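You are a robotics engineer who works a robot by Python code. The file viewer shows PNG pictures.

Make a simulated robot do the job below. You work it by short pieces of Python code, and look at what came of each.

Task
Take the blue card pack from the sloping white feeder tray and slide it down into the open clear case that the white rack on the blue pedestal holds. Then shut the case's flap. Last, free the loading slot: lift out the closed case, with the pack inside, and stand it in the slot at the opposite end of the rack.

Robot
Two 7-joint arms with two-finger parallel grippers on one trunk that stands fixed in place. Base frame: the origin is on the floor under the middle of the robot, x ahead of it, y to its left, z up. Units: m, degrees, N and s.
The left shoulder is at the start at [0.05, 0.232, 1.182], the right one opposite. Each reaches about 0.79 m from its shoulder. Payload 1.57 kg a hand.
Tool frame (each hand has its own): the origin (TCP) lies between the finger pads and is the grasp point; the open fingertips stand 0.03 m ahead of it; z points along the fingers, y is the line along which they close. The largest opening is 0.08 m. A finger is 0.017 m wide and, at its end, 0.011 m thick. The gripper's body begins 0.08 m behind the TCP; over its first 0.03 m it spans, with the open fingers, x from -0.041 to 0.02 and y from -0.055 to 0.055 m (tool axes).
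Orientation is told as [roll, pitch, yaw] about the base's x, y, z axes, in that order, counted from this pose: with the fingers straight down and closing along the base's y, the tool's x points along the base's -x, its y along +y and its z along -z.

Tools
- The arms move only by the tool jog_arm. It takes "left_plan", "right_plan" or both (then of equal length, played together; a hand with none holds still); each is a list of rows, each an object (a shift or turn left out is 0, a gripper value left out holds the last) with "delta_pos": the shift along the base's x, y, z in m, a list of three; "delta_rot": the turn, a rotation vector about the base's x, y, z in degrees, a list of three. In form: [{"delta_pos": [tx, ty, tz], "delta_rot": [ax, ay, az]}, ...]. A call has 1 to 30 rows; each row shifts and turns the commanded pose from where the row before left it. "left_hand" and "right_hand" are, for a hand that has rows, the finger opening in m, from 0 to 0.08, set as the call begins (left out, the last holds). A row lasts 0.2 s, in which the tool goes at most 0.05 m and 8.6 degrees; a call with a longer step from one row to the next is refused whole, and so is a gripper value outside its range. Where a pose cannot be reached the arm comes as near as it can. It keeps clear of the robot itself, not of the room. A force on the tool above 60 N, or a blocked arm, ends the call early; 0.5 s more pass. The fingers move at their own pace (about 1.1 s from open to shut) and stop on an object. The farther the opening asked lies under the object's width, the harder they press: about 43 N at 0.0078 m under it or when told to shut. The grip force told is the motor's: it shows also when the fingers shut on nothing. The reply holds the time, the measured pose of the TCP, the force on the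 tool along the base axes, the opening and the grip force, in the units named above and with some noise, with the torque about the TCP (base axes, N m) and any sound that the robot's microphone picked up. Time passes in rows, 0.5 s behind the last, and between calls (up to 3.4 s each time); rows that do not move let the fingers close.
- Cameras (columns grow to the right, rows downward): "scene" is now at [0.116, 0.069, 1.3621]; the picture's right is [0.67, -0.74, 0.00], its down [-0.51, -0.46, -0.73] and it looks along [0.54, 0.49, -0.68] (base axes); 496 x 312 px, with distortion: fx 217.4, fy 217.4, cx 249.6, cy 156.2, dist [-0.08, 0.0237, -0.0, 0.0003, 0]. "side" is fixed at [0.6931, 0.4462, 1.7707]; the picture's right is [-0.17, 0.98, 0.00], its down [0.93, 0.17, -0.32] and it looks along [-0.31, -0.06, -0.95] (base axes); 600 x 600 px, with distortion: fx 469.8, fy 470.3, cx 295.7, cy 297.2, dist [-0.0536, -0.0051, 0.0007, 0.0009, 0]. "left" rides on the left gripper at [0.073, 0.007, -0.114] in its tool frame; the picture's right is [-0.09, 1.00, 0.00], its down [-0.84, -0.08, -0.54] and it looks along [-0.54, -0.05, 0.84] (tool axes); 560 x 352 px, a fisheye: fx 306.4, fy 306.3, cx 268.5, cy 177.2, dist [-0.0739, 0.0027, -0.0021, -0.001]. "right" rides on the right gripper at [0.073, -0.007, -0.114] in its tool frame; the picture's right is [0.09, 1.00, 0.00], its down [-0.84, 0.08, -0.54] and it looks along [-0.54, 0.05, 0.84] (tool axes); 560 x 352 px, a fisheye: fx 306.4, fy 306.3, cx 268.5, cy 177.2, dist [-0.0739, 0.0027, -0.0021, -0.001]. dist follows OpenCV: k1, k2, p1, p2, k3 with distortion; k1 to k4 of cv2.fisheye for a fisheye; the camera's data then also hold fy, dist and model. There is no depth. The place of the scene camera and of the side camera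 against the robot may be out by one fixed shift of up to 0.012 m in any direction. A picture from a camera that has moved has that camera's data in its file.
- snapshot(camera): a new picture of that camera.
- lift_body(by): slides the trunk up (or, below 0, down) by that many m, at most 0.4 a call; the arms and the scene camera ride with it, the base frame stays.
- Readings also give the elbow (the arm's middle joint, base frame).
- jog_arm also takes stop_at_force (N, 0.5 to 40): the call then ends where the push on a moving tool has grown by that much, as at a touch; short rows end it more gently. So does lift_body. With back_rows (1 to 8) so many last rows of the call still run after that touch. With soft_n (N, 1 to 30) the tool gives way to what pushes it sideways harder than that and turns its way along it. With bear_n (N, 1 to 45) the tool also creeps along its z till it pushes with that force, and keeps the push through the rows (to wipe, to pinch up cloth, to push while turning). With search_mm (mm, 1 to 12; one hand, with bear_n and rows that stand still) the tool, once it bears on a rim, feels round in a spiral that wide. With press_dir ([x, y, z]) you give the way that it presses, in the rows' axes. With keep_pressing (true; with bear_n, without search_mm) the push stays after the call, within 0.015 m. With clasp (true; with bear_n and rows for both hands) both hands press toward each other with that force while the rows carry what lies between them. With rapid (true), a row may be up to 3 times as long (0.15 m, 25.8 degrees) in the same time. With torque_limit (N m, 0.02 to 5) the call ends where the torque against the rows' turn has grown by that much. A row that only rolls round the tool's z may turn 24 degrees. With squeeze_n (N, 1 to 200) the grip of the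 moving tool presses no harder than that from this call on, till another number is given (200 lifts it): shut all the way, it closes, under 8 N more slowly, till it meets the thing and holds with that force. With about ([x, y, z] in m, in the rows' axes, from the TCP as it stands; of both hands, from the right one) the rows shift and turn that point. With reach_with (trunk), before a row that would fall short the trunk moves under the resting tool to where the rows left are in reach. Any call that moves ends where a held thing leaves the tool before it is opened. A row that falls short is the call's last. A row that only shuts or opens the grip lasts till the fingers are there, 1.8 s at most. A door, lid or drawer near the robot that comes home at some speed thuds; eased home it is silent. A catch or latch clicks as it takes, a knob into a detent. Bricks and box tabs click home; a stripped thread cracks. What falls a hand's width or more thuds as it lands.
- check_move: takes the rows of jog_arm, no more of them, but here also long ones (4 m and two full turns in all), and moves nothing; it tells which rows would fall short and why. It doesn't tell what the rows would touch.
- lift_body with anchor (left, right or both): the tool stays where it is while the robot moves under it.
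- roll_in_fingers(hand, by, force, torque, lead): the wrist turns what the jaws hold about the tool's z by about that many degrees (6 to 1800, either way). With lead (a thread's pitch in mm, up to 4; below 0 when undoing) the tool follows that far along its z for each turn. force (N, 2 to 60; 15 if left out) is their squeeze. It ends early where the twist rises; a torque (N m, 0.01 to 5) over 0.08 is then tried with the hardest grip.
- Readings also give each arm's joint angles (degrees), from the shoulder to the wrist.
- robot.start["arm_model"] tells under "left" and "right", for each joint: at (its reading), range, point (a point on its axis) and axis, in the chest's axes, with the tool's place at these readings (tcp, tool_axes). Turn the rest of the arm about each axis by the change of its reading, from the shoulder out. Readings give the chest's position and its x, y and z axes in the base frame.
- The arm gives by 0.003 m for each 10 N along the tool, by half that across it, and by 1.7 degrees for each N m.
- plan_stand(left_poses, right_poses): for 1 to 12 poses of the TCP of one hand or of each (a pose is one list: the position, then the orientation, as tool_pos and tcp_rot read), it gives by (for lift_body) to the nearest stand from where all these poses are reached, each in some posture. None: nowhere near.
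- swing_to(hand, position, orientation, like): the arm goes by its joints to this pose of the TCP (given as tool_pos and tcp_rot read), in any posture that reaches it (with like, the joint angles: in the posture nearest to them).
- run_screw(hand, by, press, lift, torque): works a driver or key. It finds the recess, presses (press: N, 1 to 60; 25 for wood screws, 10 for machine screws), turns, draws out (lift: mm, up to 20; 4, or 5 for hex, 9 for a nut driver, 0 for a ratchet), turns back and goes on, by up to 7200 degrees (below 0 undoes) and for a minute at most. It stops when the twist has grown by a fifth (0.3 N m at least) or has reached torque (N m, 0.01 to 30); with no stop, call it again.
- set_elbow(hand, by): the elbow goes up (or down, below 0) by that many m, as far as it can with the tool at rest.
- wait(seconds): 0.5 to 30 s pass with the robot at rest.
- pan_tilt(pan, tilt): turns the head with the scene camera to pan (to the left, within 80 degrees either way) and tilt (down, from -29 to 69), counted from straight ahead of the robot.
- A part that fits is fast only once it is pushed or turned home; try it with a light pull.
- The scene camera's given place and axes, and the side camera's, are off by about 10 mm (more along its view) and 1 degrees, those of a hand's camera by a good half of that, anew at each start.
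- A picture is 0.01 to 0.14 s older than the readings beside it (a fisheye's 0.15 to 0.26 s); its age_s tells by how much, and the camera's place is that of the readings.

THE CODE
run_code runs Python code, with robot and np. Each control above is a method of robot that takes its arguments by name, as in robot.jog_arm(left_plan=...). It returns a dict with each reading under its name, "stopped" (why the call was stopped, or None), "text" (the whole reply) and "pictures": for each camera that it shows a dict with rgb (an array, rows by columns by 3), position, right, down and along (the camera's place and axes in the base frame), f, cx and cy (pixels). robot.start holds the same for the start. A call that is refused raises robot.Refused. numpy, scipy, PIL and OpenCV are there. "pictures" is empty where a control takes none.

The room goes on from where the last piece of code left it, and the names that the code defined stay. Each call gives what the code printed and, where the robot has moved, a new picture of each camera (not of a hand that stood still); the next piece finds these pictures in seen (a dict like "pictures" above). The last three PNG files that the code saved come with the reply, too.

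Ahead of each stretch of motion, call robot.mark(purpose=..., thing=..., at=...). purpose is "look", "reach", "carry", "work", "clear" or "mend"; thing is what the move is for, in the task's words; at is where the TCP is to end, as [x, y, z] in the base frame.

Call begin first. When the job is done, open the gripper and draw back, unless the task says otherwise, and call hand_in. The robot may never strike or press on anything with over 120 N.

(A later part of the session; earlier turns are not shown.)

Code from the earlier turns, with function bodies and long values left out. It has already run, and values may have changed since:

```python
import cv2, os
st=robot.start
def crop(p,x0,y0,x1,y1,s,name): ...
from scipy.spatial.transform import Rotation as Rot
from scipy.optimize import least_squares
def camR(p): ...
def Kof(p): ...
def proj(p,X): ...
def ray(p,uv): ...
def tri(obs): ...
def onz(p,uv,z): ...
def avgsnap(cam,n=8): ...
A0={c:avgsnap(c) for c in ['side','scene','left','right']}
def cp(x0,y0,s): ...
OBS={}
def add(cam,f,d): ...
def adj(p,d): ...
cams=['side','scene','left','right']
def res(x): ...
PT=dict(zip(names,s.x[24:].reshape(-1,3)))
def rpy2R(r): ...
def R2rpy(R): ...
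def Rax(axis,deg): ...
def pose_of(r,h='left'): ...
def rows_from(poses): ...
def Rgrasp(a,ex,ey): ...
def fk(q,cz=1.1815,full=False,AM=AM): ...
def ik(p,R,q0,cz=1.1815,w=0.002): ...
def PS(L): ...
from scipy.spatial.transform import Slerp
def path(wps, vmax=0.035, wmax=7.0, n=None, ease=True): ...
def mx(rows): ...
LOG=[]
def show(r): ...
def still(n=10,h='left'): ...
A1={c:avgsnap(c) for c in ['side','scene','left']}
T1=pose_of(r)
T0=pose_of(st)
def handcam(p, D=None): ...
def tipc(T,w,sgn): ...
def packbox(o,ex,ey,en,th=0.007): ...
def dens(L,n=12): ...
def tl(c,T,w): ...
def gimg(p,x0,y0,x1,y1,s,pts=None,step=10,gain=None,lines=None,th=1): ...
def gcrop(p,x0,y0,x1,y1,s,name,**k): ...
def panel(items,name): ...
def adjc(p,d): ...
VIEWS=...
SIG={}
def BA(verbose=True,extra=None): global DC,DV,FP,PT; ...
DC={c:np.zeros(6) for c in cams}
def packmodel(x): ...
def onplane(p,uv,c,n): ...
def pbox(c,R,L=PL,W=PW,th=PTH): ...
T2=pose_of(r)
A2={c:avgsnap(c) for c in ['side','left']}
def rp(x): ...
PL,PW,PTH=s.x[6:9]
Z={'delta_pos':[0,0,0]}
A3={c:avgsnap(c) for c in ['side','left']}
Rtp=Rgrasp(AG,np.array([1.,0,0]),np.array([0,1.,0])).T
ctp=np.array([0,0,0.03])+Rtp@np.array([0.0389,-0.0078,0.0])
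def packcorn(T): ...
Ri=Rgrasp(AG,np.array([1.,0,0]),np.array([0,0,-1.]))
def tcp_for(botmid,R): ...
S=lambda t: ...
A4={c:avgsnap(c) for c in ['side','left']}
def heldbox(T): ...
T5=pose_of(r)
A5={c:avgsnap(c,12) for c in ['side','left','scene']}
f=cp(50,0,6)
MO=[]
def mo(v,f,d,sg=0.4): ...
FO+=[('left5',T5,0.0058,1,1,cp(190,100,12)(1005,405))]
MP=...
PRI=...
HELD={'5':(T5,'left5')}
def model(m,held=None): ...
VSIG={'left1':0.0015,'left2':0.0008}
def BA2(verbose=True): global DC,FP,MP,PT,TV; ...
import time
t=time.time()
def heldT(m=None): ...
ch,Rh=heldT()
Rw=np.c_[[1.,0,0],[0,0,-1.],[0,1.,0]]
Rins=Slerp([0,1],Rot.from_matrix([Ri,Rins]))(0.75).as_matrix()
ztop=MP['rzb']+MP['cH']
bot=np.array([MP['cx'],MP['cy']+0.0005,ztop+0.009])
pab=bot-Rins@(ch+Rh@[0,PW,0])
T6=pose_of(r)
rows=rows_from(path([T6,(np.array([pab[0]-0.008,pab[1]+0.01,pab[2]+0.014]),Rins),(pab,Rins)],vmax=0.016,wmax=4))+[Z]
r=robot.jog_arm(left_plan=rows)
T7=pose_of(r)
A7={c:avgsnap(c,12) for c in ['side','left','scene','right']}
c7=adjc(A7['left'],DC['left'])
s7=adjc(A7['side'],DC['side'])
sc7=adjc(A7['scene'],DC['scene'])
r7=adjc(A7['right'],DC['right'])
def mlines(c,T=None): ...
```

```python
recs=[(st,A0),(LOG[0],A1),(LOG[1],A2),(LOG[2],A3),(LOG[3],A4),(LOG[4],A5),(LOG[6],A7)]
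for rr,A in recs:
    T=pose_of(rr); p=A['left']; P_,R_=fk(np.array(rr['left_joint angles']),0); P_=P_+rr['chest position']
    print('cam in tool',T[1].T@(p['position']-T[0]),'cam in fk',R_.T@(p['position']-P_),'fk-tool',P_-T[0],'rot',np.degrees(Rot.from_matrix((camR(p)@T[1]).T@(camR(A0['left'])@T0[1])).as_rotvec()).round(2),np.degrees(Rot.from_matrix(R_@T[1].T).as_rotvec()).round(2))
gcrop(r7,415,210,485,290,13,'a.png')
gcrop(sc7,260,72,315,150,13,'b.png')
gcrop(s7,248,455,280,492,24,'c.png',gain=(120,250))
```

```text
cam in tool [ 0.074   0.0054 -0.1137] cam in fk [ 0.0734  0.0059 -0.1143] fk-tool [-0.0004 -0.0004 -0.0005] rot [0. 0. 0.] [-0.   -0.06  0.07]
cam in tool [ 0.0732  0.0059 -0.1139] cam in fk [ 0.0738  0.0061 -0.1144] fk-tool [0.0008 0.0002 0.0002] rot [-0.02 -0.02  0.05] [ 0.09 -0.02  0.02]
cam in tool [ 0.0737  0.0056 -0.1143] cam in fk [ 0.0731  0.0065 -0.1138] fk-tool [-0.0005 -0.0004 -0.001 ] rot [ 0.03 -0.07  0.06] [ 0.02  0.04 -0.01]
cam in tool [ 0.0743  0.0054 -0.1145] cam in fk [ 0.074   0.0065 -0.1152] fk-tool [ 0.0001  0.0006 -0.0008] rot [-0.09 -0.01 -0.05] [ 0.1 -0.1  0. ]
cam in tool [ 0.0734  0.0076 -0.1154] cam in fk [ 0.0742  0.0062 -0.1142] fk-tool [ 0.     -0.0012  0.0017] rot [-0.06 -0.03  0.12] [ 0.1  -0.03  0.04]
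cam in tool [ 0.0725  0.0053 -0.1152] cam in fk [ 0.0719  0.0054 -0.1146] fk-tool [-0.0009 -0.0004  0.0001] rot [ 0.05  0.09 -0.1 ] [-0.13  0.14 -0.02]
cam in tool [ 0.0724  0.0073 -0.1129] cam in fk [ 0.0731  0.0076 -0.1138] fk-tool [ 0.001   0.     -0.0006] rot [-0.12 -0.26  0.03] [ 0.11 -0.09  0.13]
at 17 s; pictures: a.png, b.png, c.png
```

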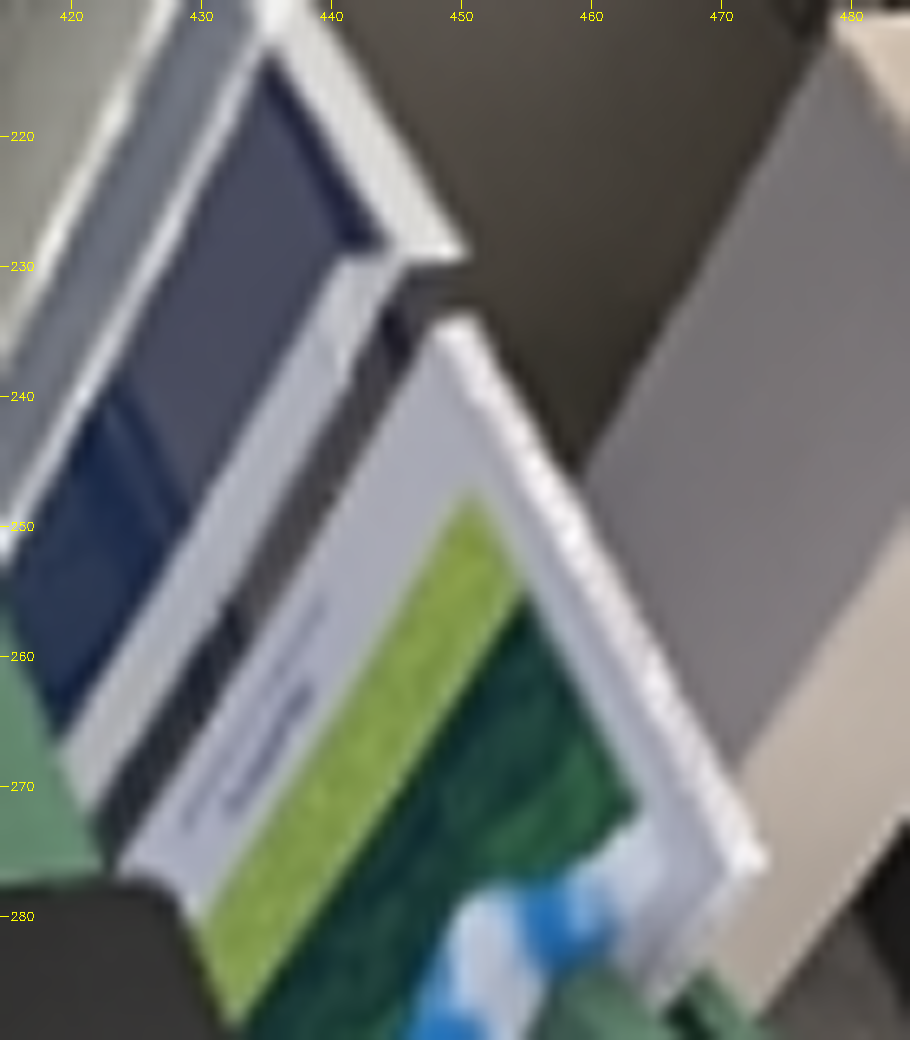

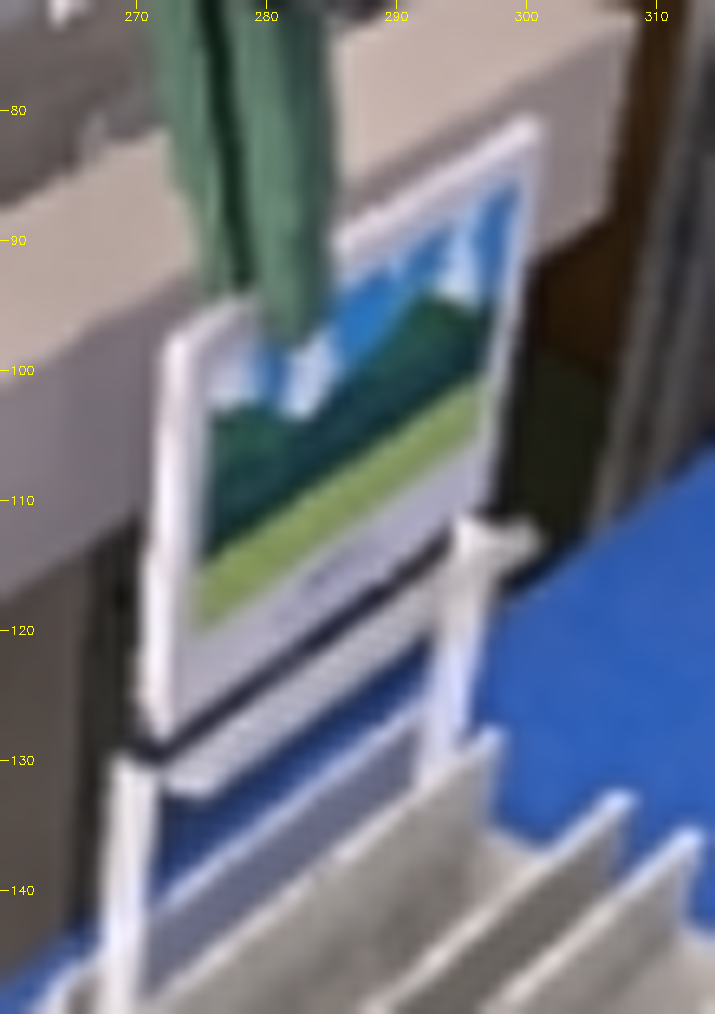

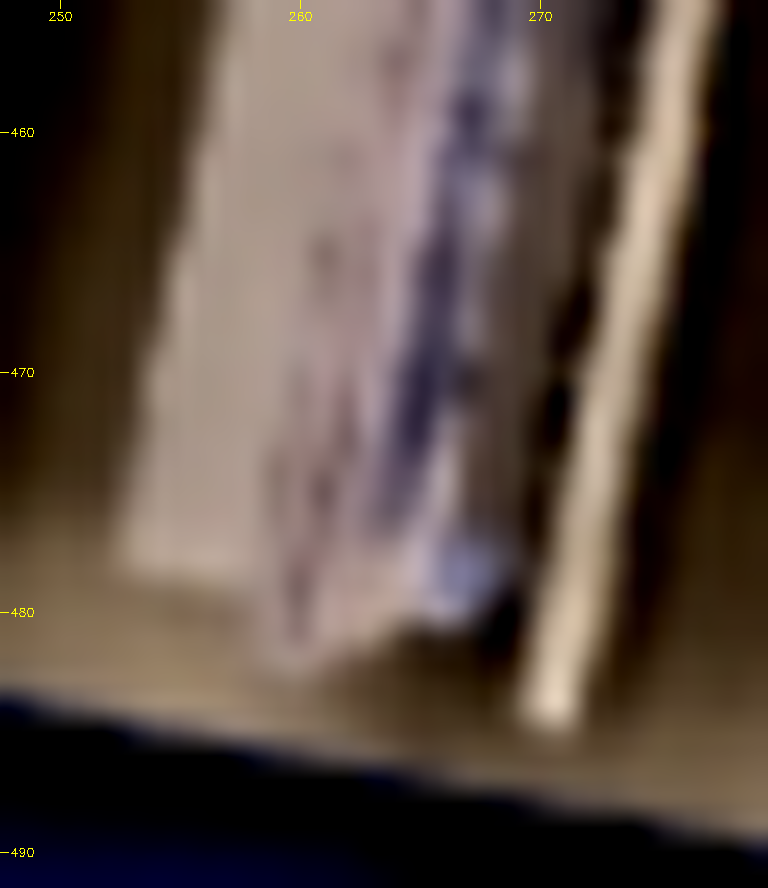

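```python
MNT_p=np.mean([pose_of(rr)[1].T@(A['left']['position']-pose_of(rr)[0]) for rr,A in recs],0)
MNT_R=Rot.from_matrix([camR(A['left'])@pose_of(rr)[1] for rr,A in recs]).mean().as_matrix(); print(MNT_p)
def best(rr,p=None):
    T=pose_of(rr); P_,R_=fk(np.array(rr['left_joint angles']),0); P_=P_+[0,0,rr['chest position'][2]]
    Ps=[T[0],P_];Rs=[T[1],R_]
    if p is not None:
        Rc=camR(p).T@MNT_R; Rs.append(Rc); Ps.append(p['position']-T[1]@MNT_p)
    return np.mean(Ps,0),Rot.from_matrix(Rs).mean().as_matrix()
def camat(p,T):
    q=dict(p); q['position']=T[0]+T[1]@MNT_p; q['right'],q['down'],q['along']=MNT_R@T[1].T; return q
TB={}
for v,(rr,A) in dict(left=(st,A0),left1=(LOG[0],A1),left2=(LOG[1],A2),left5=(LOG[4],A5),left7=(LOG[6],A7)).items():
    TB[v]=best(rr,A['left']); VIEWS[v]=('left',camat(A['left'],TB[v]))
old=[(T0,'left'),(T1,'left1'),(T2,'left2'),(T5,'left5')]
FO=[(v,next((TB[n] for To,n in old if To is T),T),w,a,b,uv) for v,T,w,a,b,uv in FO]
VIEWS['right7']=('right',A7['right']); VIEWS['scene7']=('scene',A7['scene'])
HELD={'5':(TB['left5'],'left5'),'7':(TB['left7'],'left7')}
mo('left7',cp(225,0,9),{'cNt+':(372,123),'flN':(53,153),'P7Nb-':(266,200),'P7Nb+':(346,193),'P7Nt-':(267,930),'P7Nt+':(392,908),'cFb+':(440,847)})
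mo('right7',cp(415,210,13),{'cNt+':(468,257),'cNt-':(402,260),'flN':(335,258),'P7Nb-':(433,320),'P7Nb+':(472,317),'P7Nt+':(768,860)})
mo('scene7',cp(260,72,13),{'cNt+':(113,757),'P7Nb-':(168,738),'P7Nt+':(166,340),'P7Ft+':(528,114),'flN':(207,800),'flF':(543,538),'f5Ft':(493,732),'f4Ft':(623,793),'f3Ft':(693,833)},0.5)
mo('side',cp(248,455,24),{'P7Ft-':(252,660),'P7Ft+':(325,672)},0.5)
f=lambda a,b:np.array([a,b],float)
def blob(p,uv,rad=4):
    u,v=int(round(uv[0])),int(round(uv[1])); w=p['rgb'][v-rad:v+rad+1,u-rad:u+rad+1].astype(float).sum(2); w=np.clip(np.median(w)-w-12,0,None)
    yy,xx=np.mgrid[-rad:rad+1,-rad:rad+1]; return np.array([u+(w*xx).sum()/w.sum(),v+(w*yy).sum()/w.sum()])
for v in ['left7','right7','left5','left']:
    c=adjc(VIEWS[v][1],DC[VIEWS[v][0]])
    for k in ['hA','hB','hC','hD']:
        if v=='left' and k in('hA','hB'): continue
        if v=='right7' and k=='hD': continue
        e=proj(c,PT[k])[0]; b=blob(c,blob(c,e)); print(v,k,e,b)
        if np.linalg.norm(b-e)<3: OBS[k][v]=b
VSIG={'left1':0.0012,'left2':0.0006}
t=time.time(); CV,M=BA2(); print(time.time()-t)
for k in ['P7Nb-','P7Nb+','P7Fb-','P7Fb+','P7Nt-','P7Ft-','cNt-','cNt+','cFt-','cFt+']: print(k,M[k])
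```

```text
[ 0.0734  0.0061 -0.1143]
left7 hA [64.8031 98.5778] [65.0266 97.0399]
left7 hB [101.9247 165.1495] [101.8638 163.7777]
left7 hC [177.4257 155.5559] [177.4352 154.0579]
left7 hD [189.2548 138.0144] [189.5882 136.8074]
right7 hA [273.4778 221.5191] [274.2879 222.1835]
right7 hB [266.4735 269.4616] [267.4621 270.3016]
right7 hC [329.4789 271.117 ] [330.4906 271.9414]
left5 hA [ 61.8112 113.0234] [ 62.1261 114.0526]
left5 hB [ 96.6015 171.9052] [ 96.9004 173.0876]
left5 hC [162.6513 163.3972] [162.9937 164.639 ]
left5 hD [171.9994 147.8094] [172.3333 149.3003]
left hC [210.8432 256.5523] [210.9984 256.1302]
left hD [219.5167 246.8344] [219.7619 246.3463]
side [-0.001  -0.0013 -0.0037] [-0.0612 -0.2715  0.4495] sd [0.0021 0.003  0.001 ] [0.1961 0.1349 0.0749]
scene [ 0.007  0.002 -0.002] [ 0.8381  0.0421 -0.1365] sd [0.0013 0.0013 0.001 ] [0.1187 0.1063 0.1096]
left [-0.0003  0.0009 -0.0065] [-0.1694 -0.3732 -0.5807] sd [0.0004 0.0006 0.0008] [0.1318 0.1128 0.1215]
right [ 0.0053  0.0002 -0.0042] [ 0.0692 -0.595  -0.2211] sd [0.0007 0.0009 0.0013] [0.1628 0.1473 0.1202]
finger [ 0.0006  0.0016 -0.0007] cost 109.50342519326915 538
left [ 0.0004  0.     -0.    ] [ 0.0166 -0.0212 -0.0288]
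right [0.0001 0.0002 0.0002] [ 0.0524 -0.0735  0.0451]
left1 [-0.0005 -0.0013  0.0024] [-0.0266  0.5835 -0.1315]
left2 [ 0.0004 -0.0002 -0.0006] [ 0.0104 -0.03   -0.015 ]
left5 [-0.0008  0.0003 -0.0003] [0.0049 0.3684 0.0078]
left7 [ 0.0002 -0.0001  0.0003] [-0.0203 -0.0437  0.0115]
right7 [ 0.     -0.0003 -0.0002] [-0.0476  0.0534 -0.0555]
{'rx': (0.6694, 0.001), 'ry': (0.3301, 0.0006), 'ryaw': (0.0006, 0.0024), 'rzb': (0.7059, 0.0017), 'rzt': (0.7503, 0.0014), 'rhl': (0.0894, 0.0003), 'pitch': (0.0697, 0.0003), 'hg': (0.012, 0.0002), 'cx': (0.6696, 0.0008), 'cy': (0.3997, 0.0008), 'cyaw': (-0.0015, 0.0029), 'croll': (-0.0011, 0.0043), 'chl': (0.079, 0.0003), 'cht': (0.0065, 0.0002), 'cH': (0.1186, 0.0011), 'fw': (0.0151, 0.0004), 'fa': (0.0268, 0.0519), 'hx': (0.0004, 0.0005), 'hy': (-0.0005, 0.0009), 'hz': (-0.0001, 0.0002), 'hrx': (-0.0012, 0.0025), 'hry': (0.0022, 0.0031), 'hrz': (0.0148, 0.0038), 'pth': (0.0067, 0.0002)}
side [('f1Ft', [0.0, -0.3]), ('f2Ft', [-0.1, 0.0]), ('f3Ft', [-0.3, 0.0]), ('f4Ft', [-0.0, 0.1]), ('f5Ft', [-0.4, 0.0]), ('f6Ft', [-0.2, -0.1]), ('P5Ft-', [0.4, -0.3]), ('P5Ft+', [-0.1, -0.3]), ('cFt-', [-0.8, -0.4]), ('cFt+', [-0.3, 0.1]), ('cFb-', [0.8, 0.6]), ('cFb+', [0.7, 1.3]), ('cNt-', [-0.2, -1.5]), ('cNt+', [0.7, -0.5]), ('cNb-', [-0.2, -0.4]), ('cNb+', [0.3, -0.1]), ('flN', [0.3, 0.6]), ('flF', [-0.3, -0.2]), ('P7Ft-', [-0.2, 0.2]), ('P7Ft+', [0.7, 0.5])]
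scene [('cNt+', [0.2, 0.2]), ('cFt+', [-0.1, 0.2]), ('flN', [0.9, -0.1]), ('flF', [-0.1, 0.2]), ('f5Ft', [0.0, 0.3]), ('f4Ft', [0.0, 0.2]), ('f3Ft', [-0.0, 0.1]), ('f2Ft', [0.3, 0.1]), ('f1Ft', [-0.2, 0.1]), ('f4Nt', [0.3, -0.5]), ('f3Nt', [0.3, -0.0]), ('f2Nt', [0.2, -0.6]), ('f1Nt', [0.2, -0.2]), ('P5Nb-', [-0.6, -0.5]), ('P5Nt+', [0.1, -0.5]), ('P5Fb-', [-0.7, -0.1])]
left [('cNt-', [-0.2, -0.0]), ('cNt+', [-0.4, -0.4]), ('cNb-', [-0.1, -0.2]), ('cNb+', [0.2, -0.6]), ('cFt-', [-0.1, 0.4]), ('cFt+', [-0.5, 0.4]), ('cFb-', [-0.5, -0.2]), ('flN', [-0.2, 0.8]), ('flF', [0.3, -1.1]), ('f1Ft', [0.4, -0.0]), ('f2Ft', [0.2, -0.1]), ('f3Ft', [0.1, -0.2]), ('f4Ft', [0.2, 0.1]), ('f6Ft', [-0.2, -0.2]), ('f3Nt', [0.3, 0.2]), ('f4Nt', [0.1, 0.1]), ('f5Nt', [0.1, 1.0])]
right [('cNt+', [0.0, 0.5]), ('flN', [-0.0, 0.0]), ('f3Nt', [0.1, 0.2]), ('f4Nt', [0.1, 0.5]), ('f5Nt', [0.2, 0.1]), ('f6Nt', [0.1, 0.2]), ('f1Ft', [0.2, 0.1])]
left5 [('cNt-', [0.2, -0.3]), ('cNt+', [-0.2, -0.6]), ('cNb-', [0.4, 0.2]), ('flN', [-0.0, 0.4]), ('f5Nt', [-0.5, -0.1]), ('f6Nt', [0.2, -0.2]), ('f5Nb', [1.1, -1.3]), ('f6Nb', [0.0, 0.1]), ('P5Nb-', [0.4, 0.2]), ('P5Nb+', [-0.1, 0.1]), ('cFt-', [0.3, 0.3]), ('cFb-', [-0.6, 0.5]), ('flF', [1.5, -0.9]), ('f4Ft', [0.1, 0.1]), ('f5Ft', [0.0, -0.1]), ('f6Ft', [0.0, -0.2]), ('P5Nt-', [0.1, -0.5]), ('P5Nt+', [-0.3, 0.1]), ('f1Nt', [-0.4, -0.4]), ('f2Nt', [-0.1, -0.2]), ('f3Nt', [-0.1, -0.3]), ('f4Nt', [0.1, -0.1]), ('f1Ft', [0.1, -0.2]), ('f2Ft', [0.3, -0.2]), ('f3Ft', [0.5, 0.2]), ('f3Nb', [-0.3, 1.3]), ('f4Nb', [-1.4, 1.3])]
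left7 [('cNt+', [0.3, 0.0]), ('flN', [-0.1, 0.8]), ('P7Nb-', [-0.1, 0.1]), ('P7Nb+', [-0.1, -0.1]), ('P7Nt-', [-0.3, -0.3]), ('P7Nt+', [0.7, 0.7]), ('cFb+', [-0.3, -0.5])]
right7 [('cNt+', [-0.1, -0.0]), ('cNt-', [0.3, -0.1]), ('flN', [-0.1, 0.3]), ('P7Nb-', [0.3, -0.2]), ('P7Nb+', [-0.3, -0.1]), ('P7Nt+', [-0.5, 0.2])]
scene7 [('cNt+', [0.3, -0.0]), ('P7Nb-', [-0.8, -0.1]), ('P7Nt+', [0.0, -0.4]), ('P7Ft+', [-0.2, 0.6]), ('flN', [-0.2, 0.1]), ('flF', [0.1, 0.7]), ('f5Ft', [0.2, -0.1]), ('f4Ft', [0.2, 0.0]), ('f3Ft', [0.3, -0.4])]
bad pts [('sFL', 'right', [-0.1, 1.1]), ('kFL', 'scene', [-1.1, -0.2]), ('tFR', 'left', [1.0, -0.2])]
[('left1', [-0.4, -0.0]), ('left1', [-0.7, 0.1]), ('left1', [-0.9, 0.1]), ('left', [0.3, -0.4]), ('left', [0.3, 0.4]), ('left', [0.6, -1.0]), ('side', [0.2, 0.5]), ('side', [-0.1, 0.4]), ('side', [-0.4, -0.2]), ('side', [-0.1, 0.7]), ('side', [-0.2, -0.4]), ('side', [-0.4, 0.2]), ('side', [0.3, -0.9]), ('side', [-0.5, 0.1]), ('scene', [-0.2, 0.2]), ('scene', [0.4, -0.1]), ('right', [-0.1, 0.2]), ('right', [0.4, -0.5]), ('scene', [0.4, -0.4]), ('scene', [-0.9, 0.3]), ('left2', [0.4, -0.1]), ('left2', [-0.9, 0.3]), ('side', [0.2, 0.5]), ('left5', [0.1, 0.0])]
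21.922136545181274
P7Nb- [0.594  0.3966 0.834 ]
P7Nb+ [0.5939 0.4033 0.834 ]
P7Fb- [0.7461 0.397  0.8338]
P7Fb+ [0.7461 0.4037 0.8338]
P7Nt- [0.5942 0.3964 0.9441]
P7Ft- [0.7463 0.3969 0.9439]
cNt- [0.5906 0.3934 0.8246]
cNt+ [0.5907 0.4064 0.8246]
cFt- [0.7486 0.3932 0.8246]
cFt+ [0.7486 0.4062 0.8246]
at 17 s; pictures: none, as the robot has not moved
```

```python
steps=[4,3,2,2,2,2,3,4]+[5]*16+[2.5,1.5]
rows=[{'delta_pos':[0,0,-s/1000]} for s in steps]; rows[0]['delta_pos'][:2]=[-0.0003,-0.0003]
print(sum(steps))
robot.mark(purpose='carry',thing='blue card pack',at=[float(v) for v in TB['left7'][0]+[0,0,-sum(steps)/1000]])
r=robot.jog_arm(left_plan=rows,stop_at_force=3.0); show(r); LOG.append(r)
A8={c:avgsnap(c,10) for c in ['side','left','scene','right']}
T8=best(r,A8['left']); print(T8[0])
c8=adjc(camat(A8['left'],T8),DC['left']); s8=adjc(A8['side'],DC['side']); sc8=adjc(A8['scene'],DC['scene']); r8=adjc(A8['right'],DC['right'])
panel([(c8,205,0,315,200,5),(c8,205,0,315,200,5,dict(lines=mlines(c8,T8)))],'a.png')
panel([(sc8,250,95,325,175,7),(sc8,250,95,325,175,7,dict(lines=mlines(sc8,T8)))],'b.png')
panel([(r8,395,175,480,285,7),(r8,395,175,480,285,7,dict(lines=mlines(r8,T8)))],'c.png')
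```

```text
106.0
stopped: None
  time_s 22.7
  left_tool_pos [0.6222, 0.3993, 0.8569]
  left_tcp_rot [0.1, -16.6, 0.2]
  left_contact_force [0.3, 0.1, 0.2]
  left_moment [-0.03, 0.07, 0.02]
  left_width 0.0058
  left_grip_force 43.3
  left_joint angles [64.2, 32.5, -29.2, 51.8, 42.3, -90.8, -0.2]
  left_elbow [0.2885, 0.3815, 0.9852]
  chest position [-0.0, 0.0001, 1.0808]
  ["left joints allow a turn about the tool's z of: [180.0, -200.0]"]
[0.6223 0.3992 0.8573]
at 23 s; pictures: scene, left, side, a.png, b.png, c.png
```

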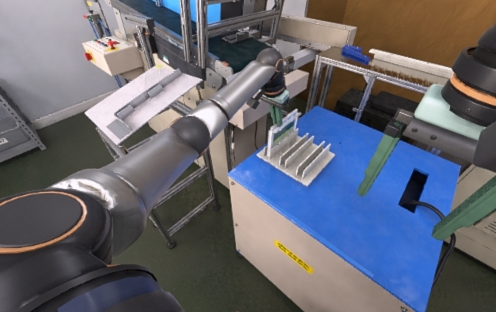

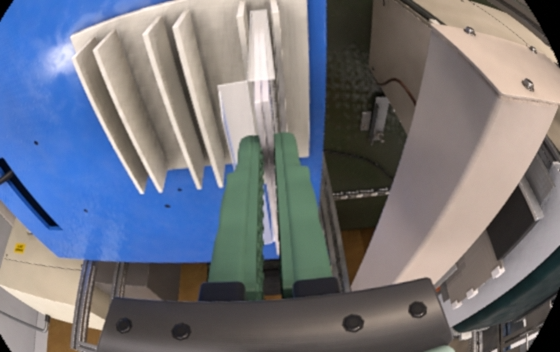

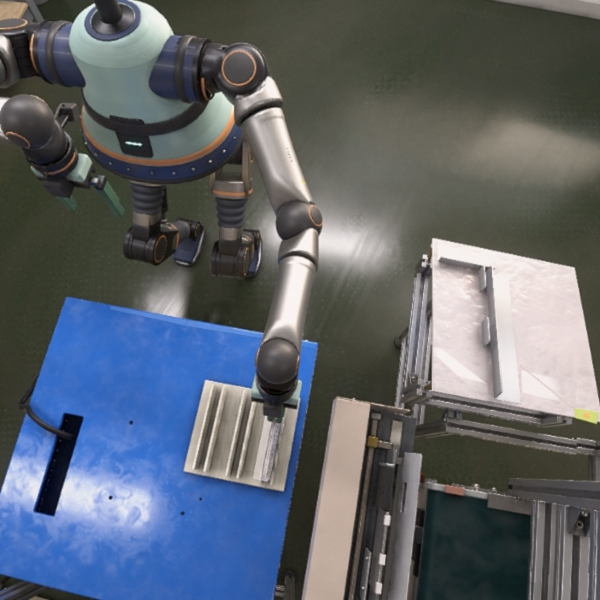

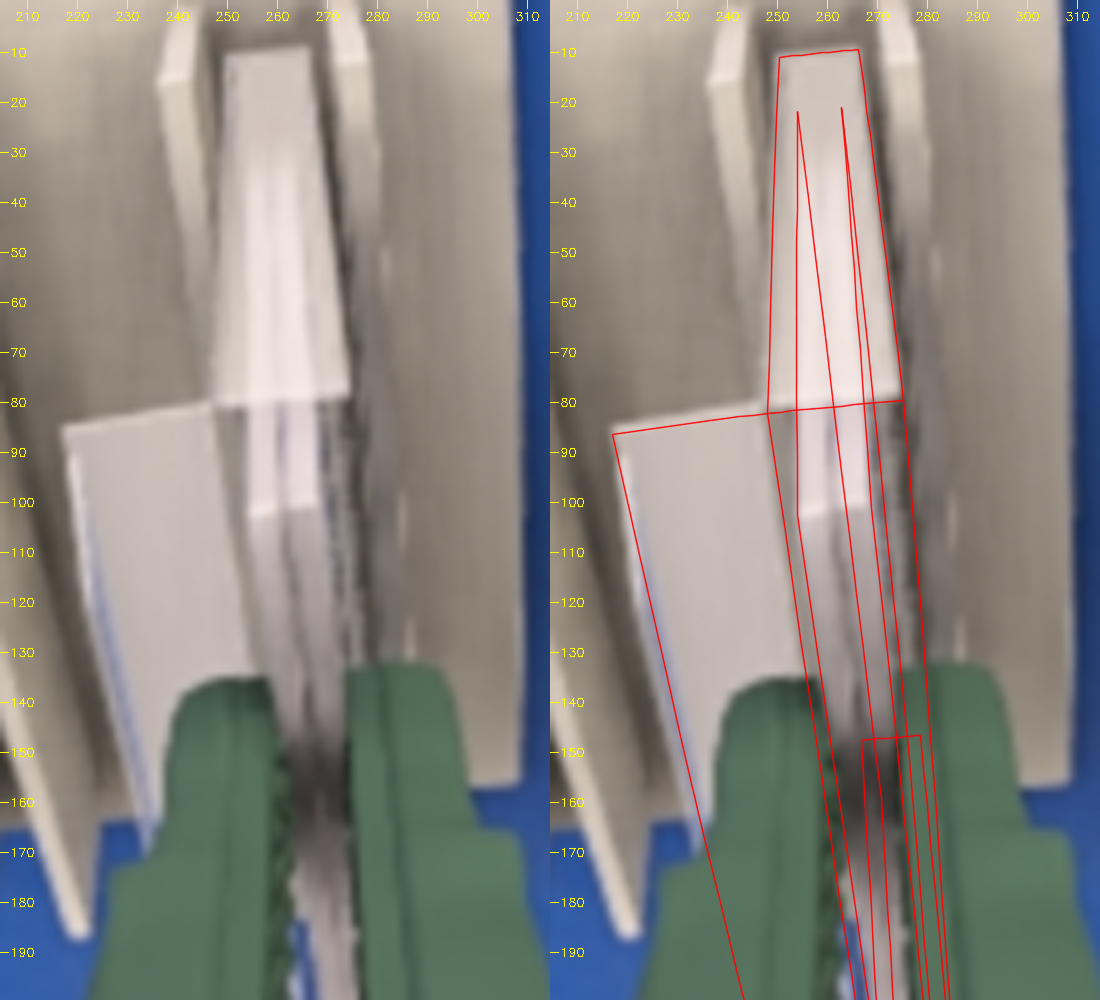

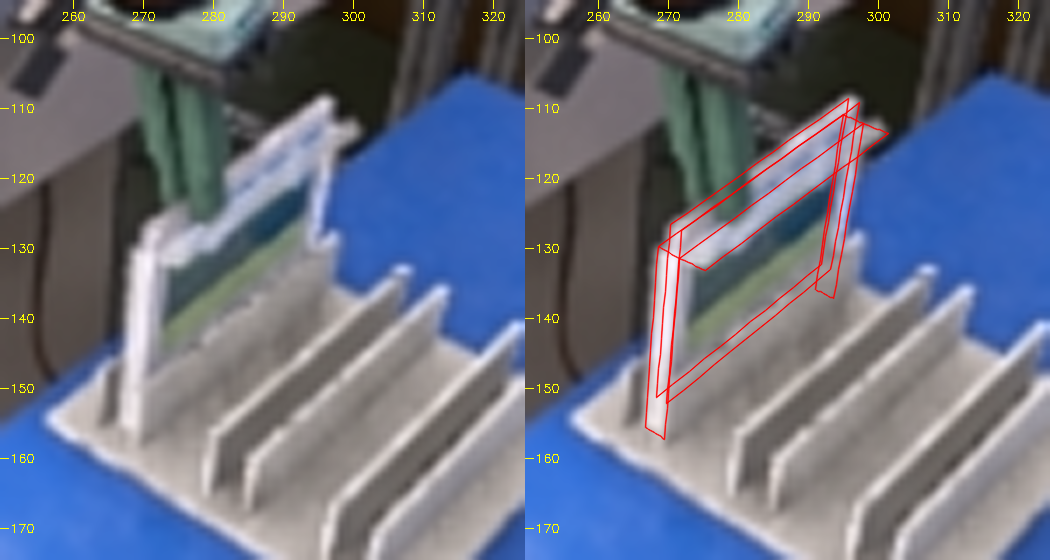

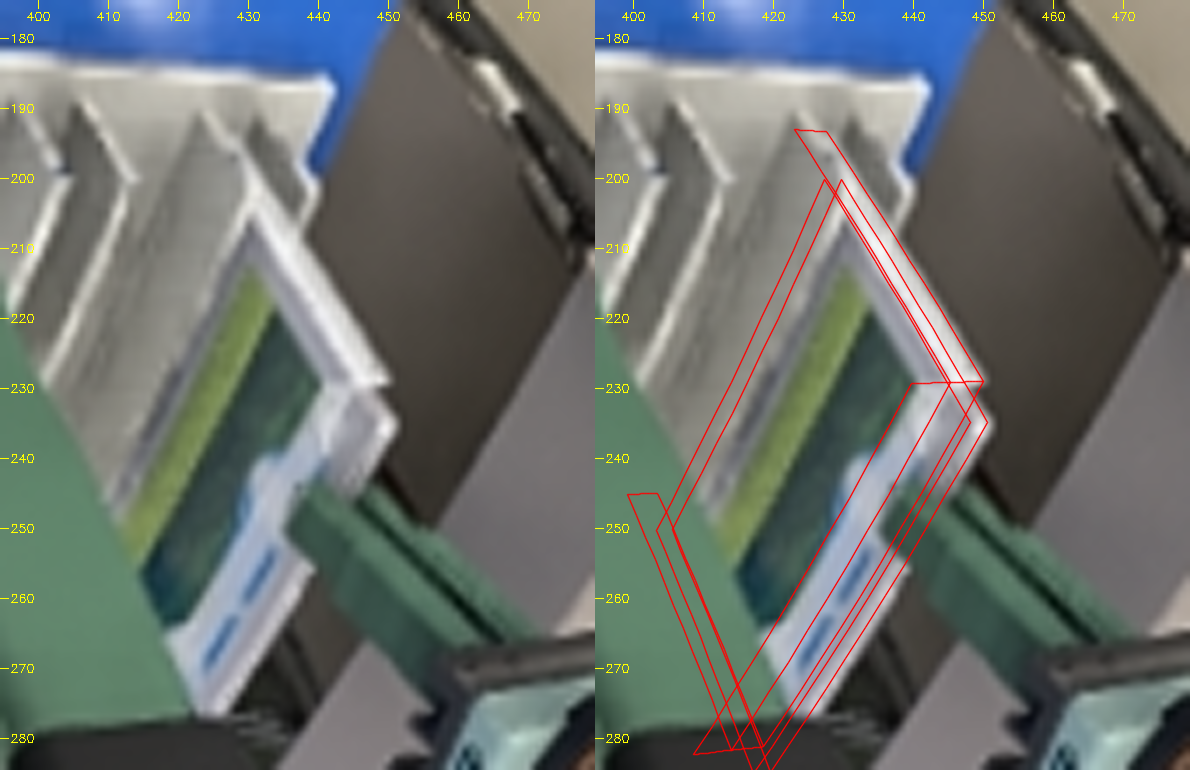

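```python
robot.mark(purpose='clear',thing='blue card pack',at=[float(v) for v in T8[0]])
r=robot.jog_arm(left_plan=[Z,Z],left_hand=0.0105); show(r); LOG.append(r)
A9={c:avgsnap(c,14) for c in ['side','left','scene','right']}
T9=best(r,A9['left']); print(T9[0])
c9=adjc(camat(A9['left'],T9),DC['left']); s9=adjc(A9['side'],DC['side']); sc9=adjc(A9['scene'],DC['scene']); r9=adjc(A9['right'],DC['right'])
panel([(c9,205,0,300,180,6),(c9,210,70,255,180,10,dict(gain=(130,230)))],'a.png')
panel([(sc9,255,100,315,170,12)],'b.png')
panel([(r9,400,190,470,285,11)],'c.png')
```

```text
stopped: None
  time_s 23.5
  left_tool_pos [0.6219, 0.3997, 0.8569]
  left_tcp_rot [0.1, -16.6, 0.2]
  left_contact_force [-0.4, -0.1, 0.3]
  left_moment [-0.04, 0.01, 0.01]
  left_width 0.0109
  left_grip_force 0.0
  left_joint angles [64.2, 32.5, -29.1, 51.8, 42.3, -90.8, -0.2]
  left_elbow [0.2885, 0.3815, 0.9852]
  chest position [-0.0001, 0.0001, 1.0808]
  ["left joints allow a turn about the tool's z of: [180.0, -200.0]"]
[0.6221 0.3995 0.8574]
at 24 s; pictures: scene, left, side, a.png, b.png, c.png
```

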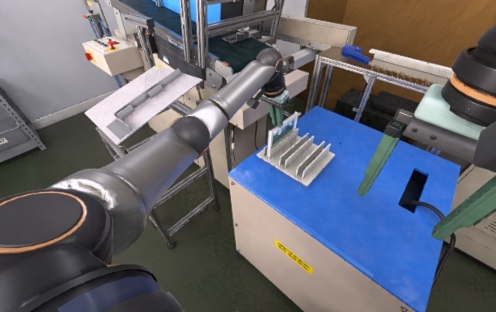

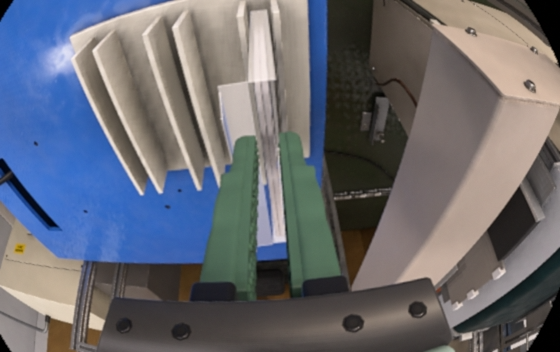

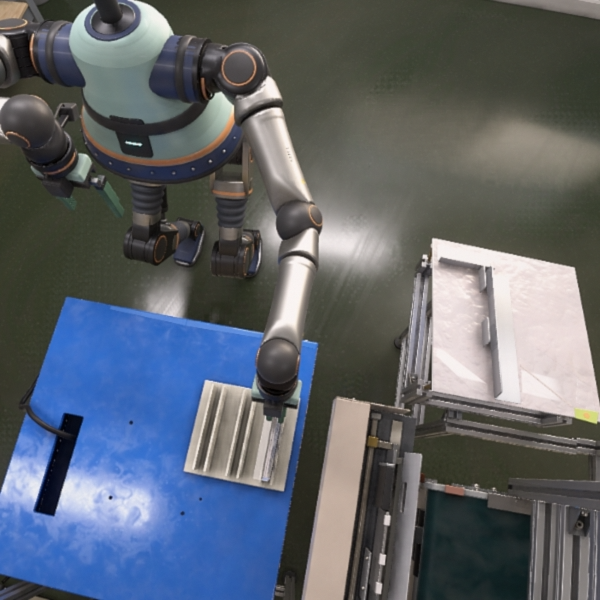

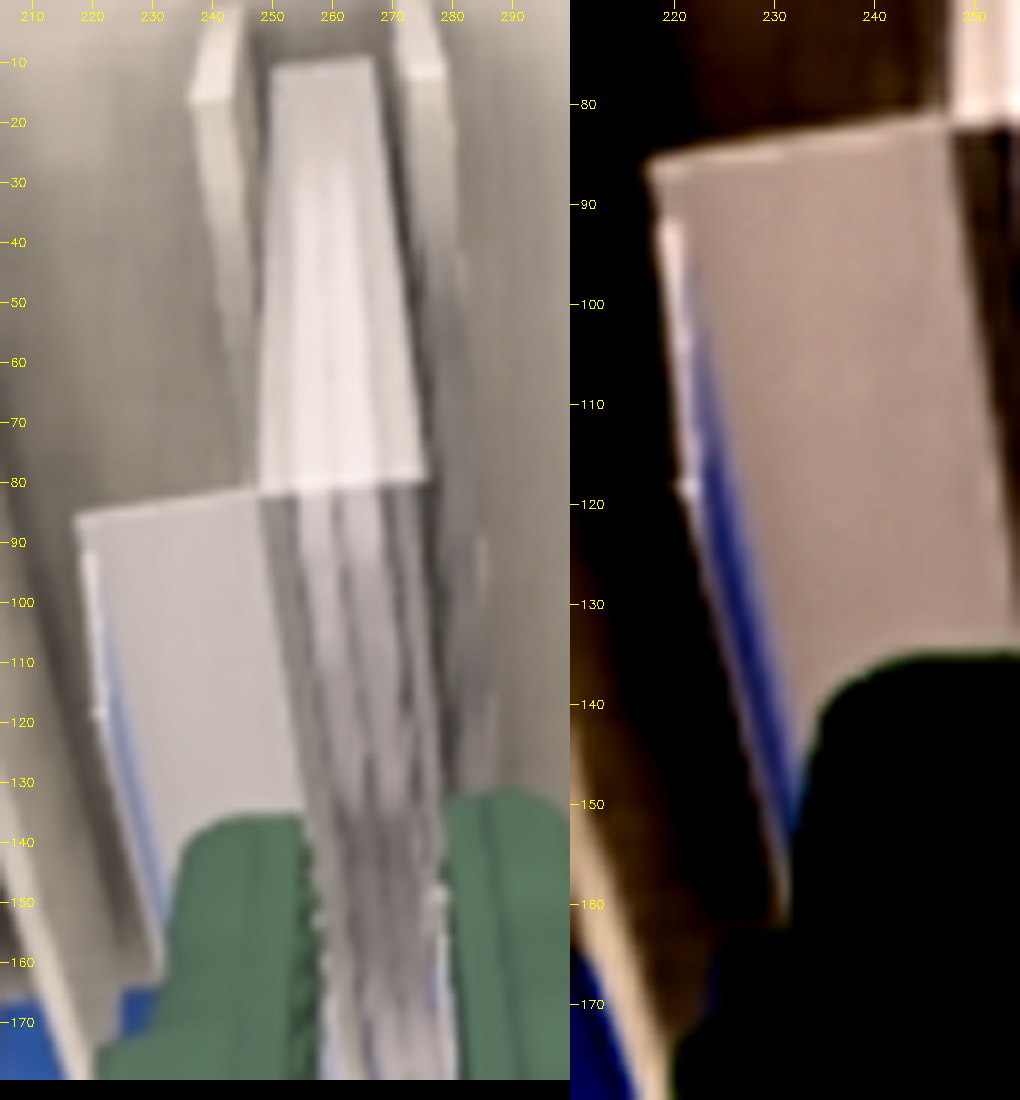

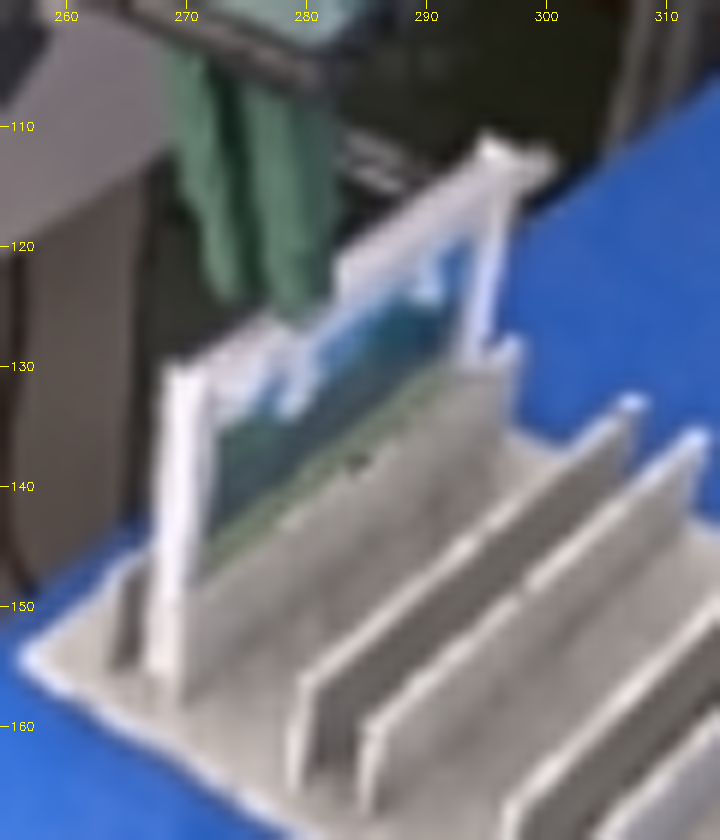

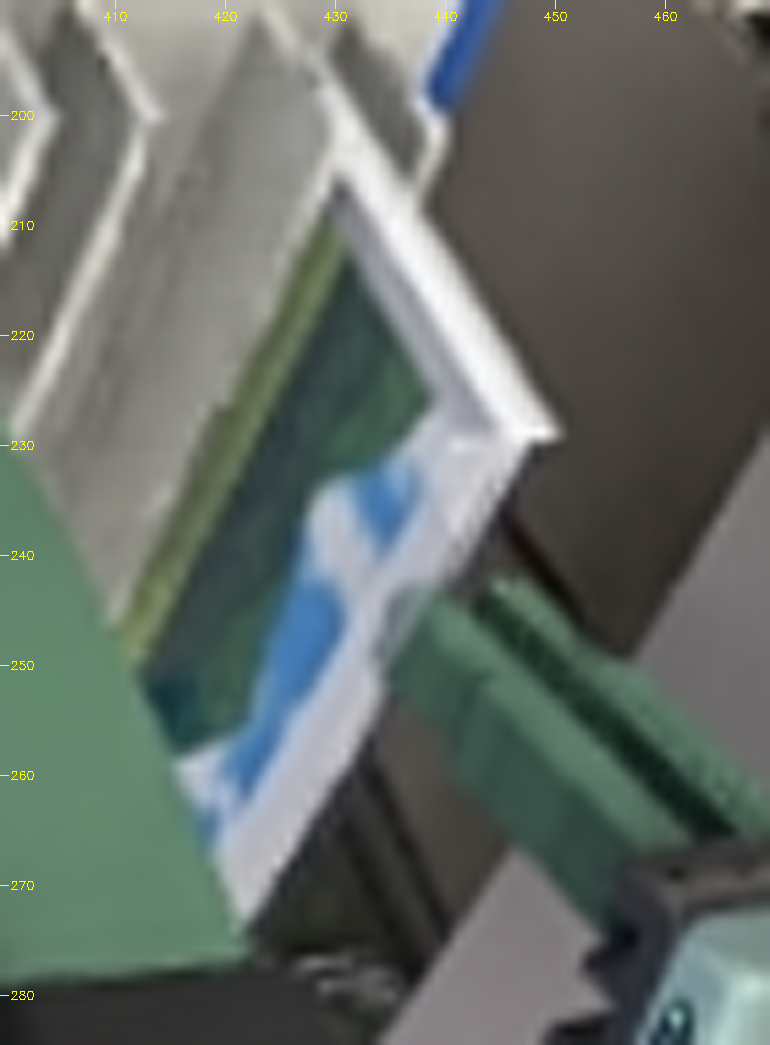

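```python
def enh(p,x0,y0,x1,y1,s,sig=3,k=5):
    im=p['rgb'].astype(np.float32); bl=cv2.GaussianBlur(im,(0,0),sig); q=dict(p); q['rgb']=np.clip(128+(im-bl)*k,0,255).astype(np.uint8); return (q,x0,y0,x1,y1,s)
panel([(CV['left5'],180,45,235,180,8,dict(gain=(90,220))),enh(CV['left5'],180,45,235,180,8)],'a.png')
panel([(r7,425,222,460,262,16,dict(gain=(30,210))),(r9,425,222,460,262,16,dict(gain=(30,230)))],'b.png')
panel([(c9,240,70,290,140,11,dict(gain=(110,230))),(c9,235,170,300,255,9,dict(gain=(60,230)))],'c.png')
yf=0.3965
for nm,c,uv in [('8',r8,cp(395,175,7)(322,385)),('9',r9,cp(400,190,11)(432,398))]:
    print(nm,onplane(c,uv,np.array([0,yf,0]),np.array([0,1.,0])))
for nm,c,uv in [('8',r8,cp(395,175,7)(277,308)),('9',r9,cp(400,190,11)(345,250))]:
    print(nm,onplane(c,uv,np.array([0,yf,0]),np.array([0,1.,0])))
for uv in [(219.7,91.5),(221.2,118.5),(217.3,85.7)]:
    print(uv,[onz(c9,uv,z) for z in (0.8246,0.83,0.835,0.84,0.845)])
```

```text
8 [0.6051 0.3965 0.8095]
9 [0.6038 0.3965 0.7991]
8 [0.6052 0.3965 0.7752]
9 [0.6037 0.3965 0.7562]
(219.7, 91.5) [array([0.594 , 0.3792, 0.8246]), array([0.5906, 0.3803, 0.83  ]), array([0.5874, 0.3813, 0.835 ]), array([0.5843, 0.3823, 0.84  ]), array([0.5811, 0.3834, 0.845 ])]
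(221.2, 118.5) [array([0.6109, 0.3769, 0.8246]), array([0.6068, 0.3781, 0.83  ]), array([0.603 , 0.3792, 0.835 ]), array([0.5992, 0.3803, 0.84  ]), array([0.5953, 0.3814, 0.845 ])]
(217.3, 85.7) [array([0.5904, 0.3787, 0.8246]), array([0.5872, 0.3798, 0.83  ]), array([0.5842, 0.3808, 0.835 ]), array([0.5812, 0.3819, 0.84  ]), array([0.5781, 0.3829, 0.845 ])]
at 24 s; pictures: a.png, b.png, c.png
```

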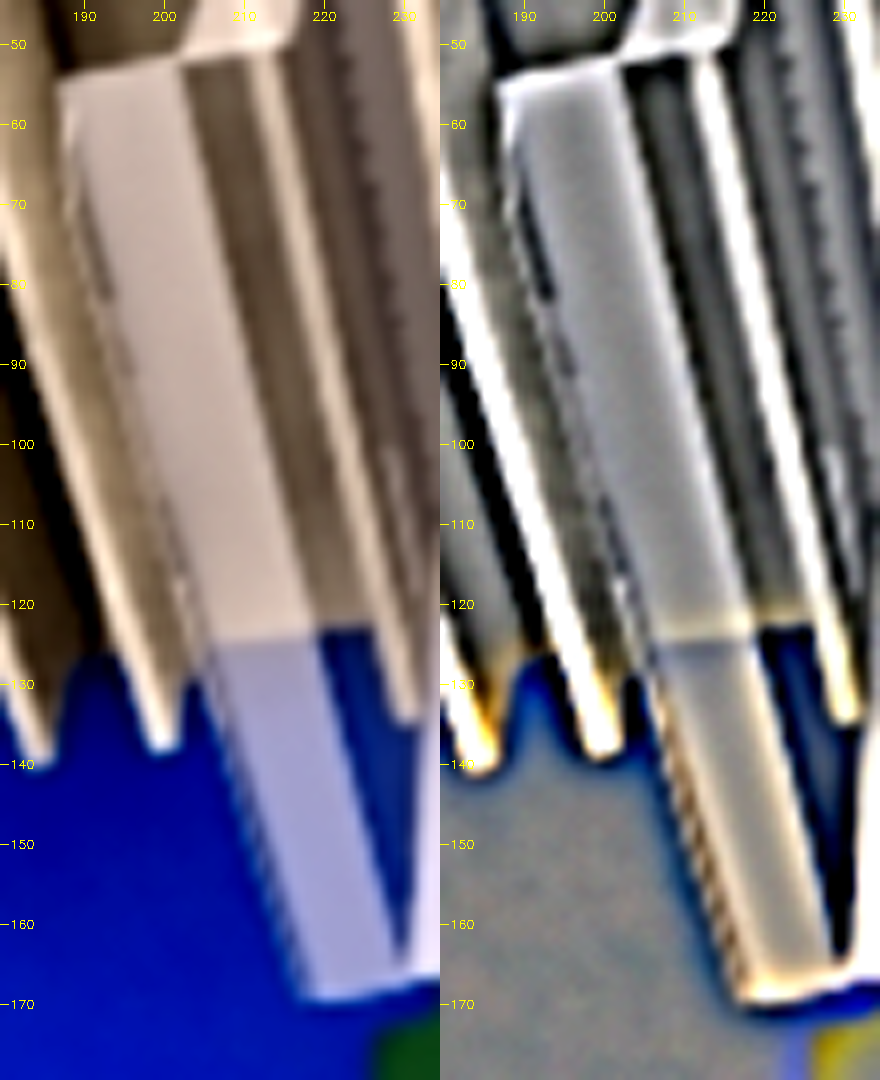

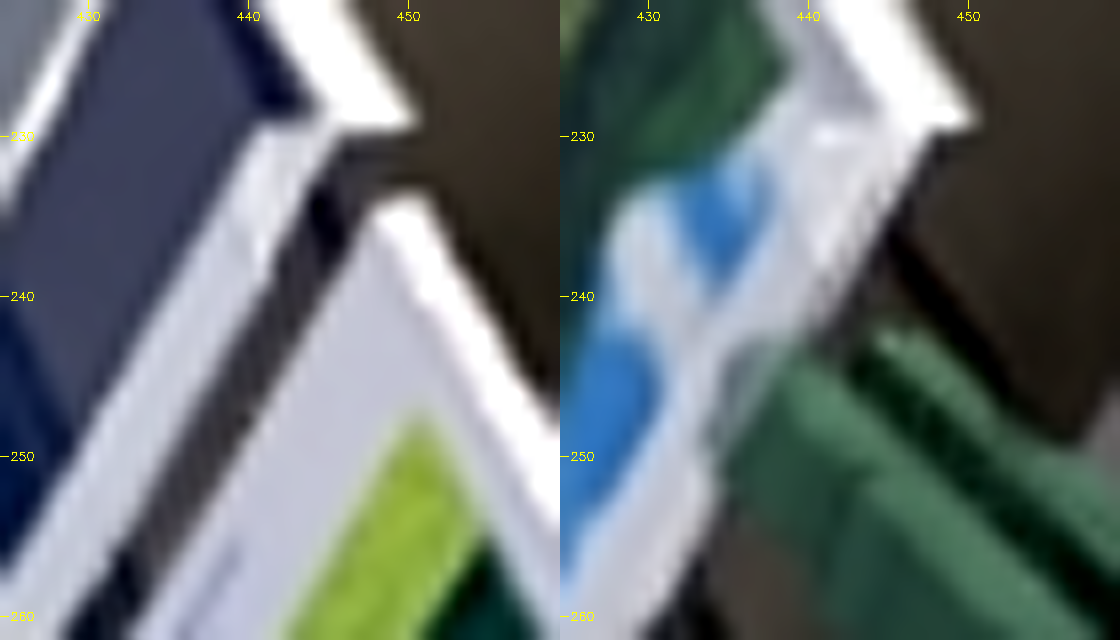

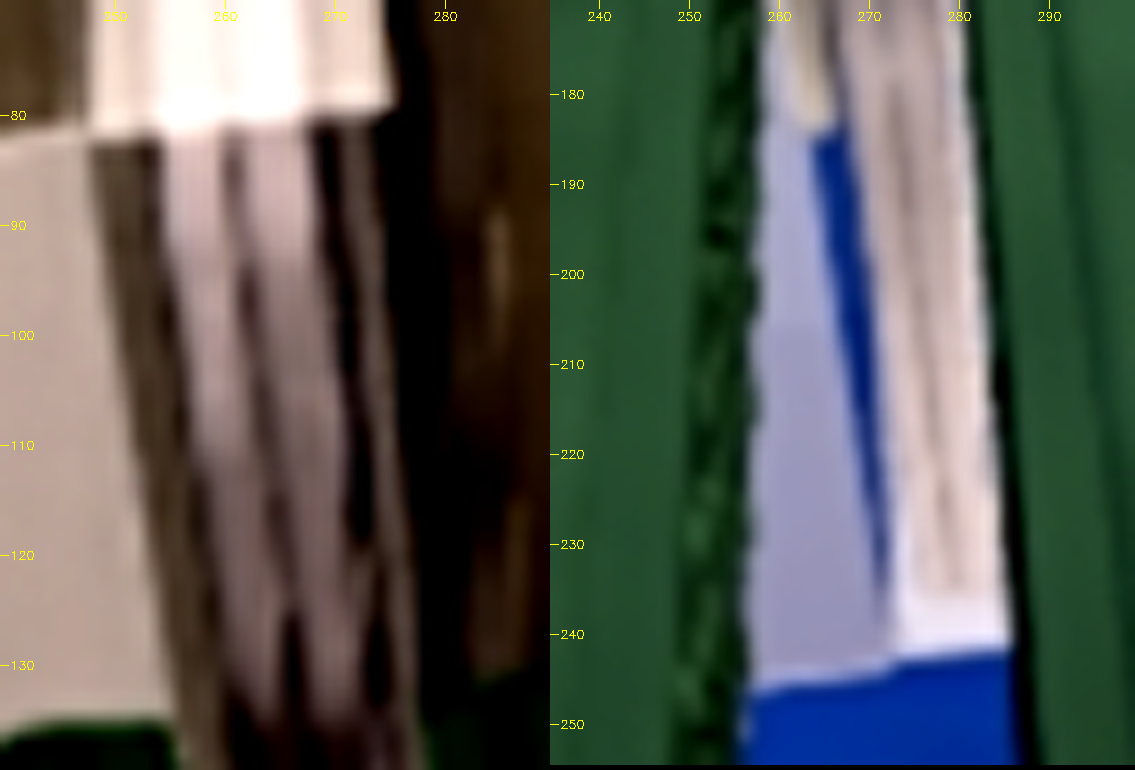

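```python
print('lip top',tri([(c9,(221.2,118.5)),(r7,(441.0,238.7))]))
# fingertip outline (near side face) in the tool frame
g=c9['rgb'].astype(int); mask=((g[...,1]-g[...,0])>12)&((g[...,1]-g[...,2])>8)
cT=dict(c9); 
for v in list(range(131,146,1))+list(range(146,200,6)):
    row=np.where(mask[v,276:330])[0]
    if len(row)>3:
        a=[T9[1].T@(onplane(c9,(276+u,v),T9[0]+T9[1][:,0]*0.008,T9[1][:,0])-T9[0]) for u in (row.min()-.5,row.max()+.5)]
        print(v,(a[0]*1000).round(1)[1:],(a[1]*1000).round(1)[1:])
VIEWS['left9']=('left',camat(A9['left'],T9))
mo('left9',cp(205,0,6),{'cNt-':(258,493),'cNt+':(426,479),'cNb-':(271,66),'cNb+':(373,56),'flN':(75,516),'f5Nt':(210,99),'f6Nt':(426,78)})
f=cp(235,170,9); MO+=[('cFt+','left9',f(1013-550,650),0.4),('cFt-','left9',f(893-550,665),0.4)]
c=adjc(VIEWS['left9'][1],DC['left'])
for k in ['hA','hB','hC','hD']:
    e=proj(c,PT[k])[0]; b=blob(c,blob(c,e,5),5); print(k,e,b)
    if np.linalg.norm(b-e)<3: OBS[k]['left9']=b
gcrop(c9,60,0,240,210,5,'a.png',pts=proj(c9,[M['f%d%s'%(i,e)] for i in (1,2,3,4) for e in('Nt','Ft','Nb')]))
```

```text
lip top (array([0.5994, 0.3804, 0.8418]), [array([-0.1,  2.8]), array([ 0.1, -0.7])])
132 [10.8 29.7] [13.4 29.2]
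133 [ 7.  29.2] [15.4 27.5]
134 [ 6.4 28. ] [15.9 26.1]
135 [ 6.4 26.8] [16.3 24.7]
136 [ 6.3 25.5] [16.6 23.4]
137 [ 6.3 24.3] [16.5 22.2]
138 [ 6.7 23. ] [16.9 20.9]
139 [ 6.7 21.8] [16.8 19.8]
140 [ 6.6 20.6] [16.7 18.6]
141 [ 6.6 19.4] [17.1 17.4]
142 [ 6.5 18.3] [16.9 16.3]
143 [ 6.  17.2] [16.8 15.2]
144 [ 5.9 16.1] [16.7 14.1]
145 [ 5.9 15. ] [16.6 13. ]
146 [ 5.8 13.9] [17.  11.8]
152 [6.1 7.6] [16.8  5.6]
158 [6.3 1.7] [16.2 -0. ]
164 [ 6.  -3.7] [16.5 -5.5]
170 [ 6.2 -8.8] [ 19.7 -11. ]
176 [  6.  -13.5] [ 19.1 -15.7]
182 [  6.2 -18. ] [ 19.3 -20.1]
188 [  6.  -22.2] [ 19.8 -24.4]
194 [  5.8 -26.2] [ 20.4 -28.4]
hA [ 35.6654 142.9022] [ 35.337  143.1354]
hB [ 85.1451 210.5746] [ 85.0446 210.97  ]
hC [167.0202 206.1797] [167.1024 206.4191]
hD [179.2823 189.7802] [179.2005 190.1778]
at 24 s; pictures: a.png
```

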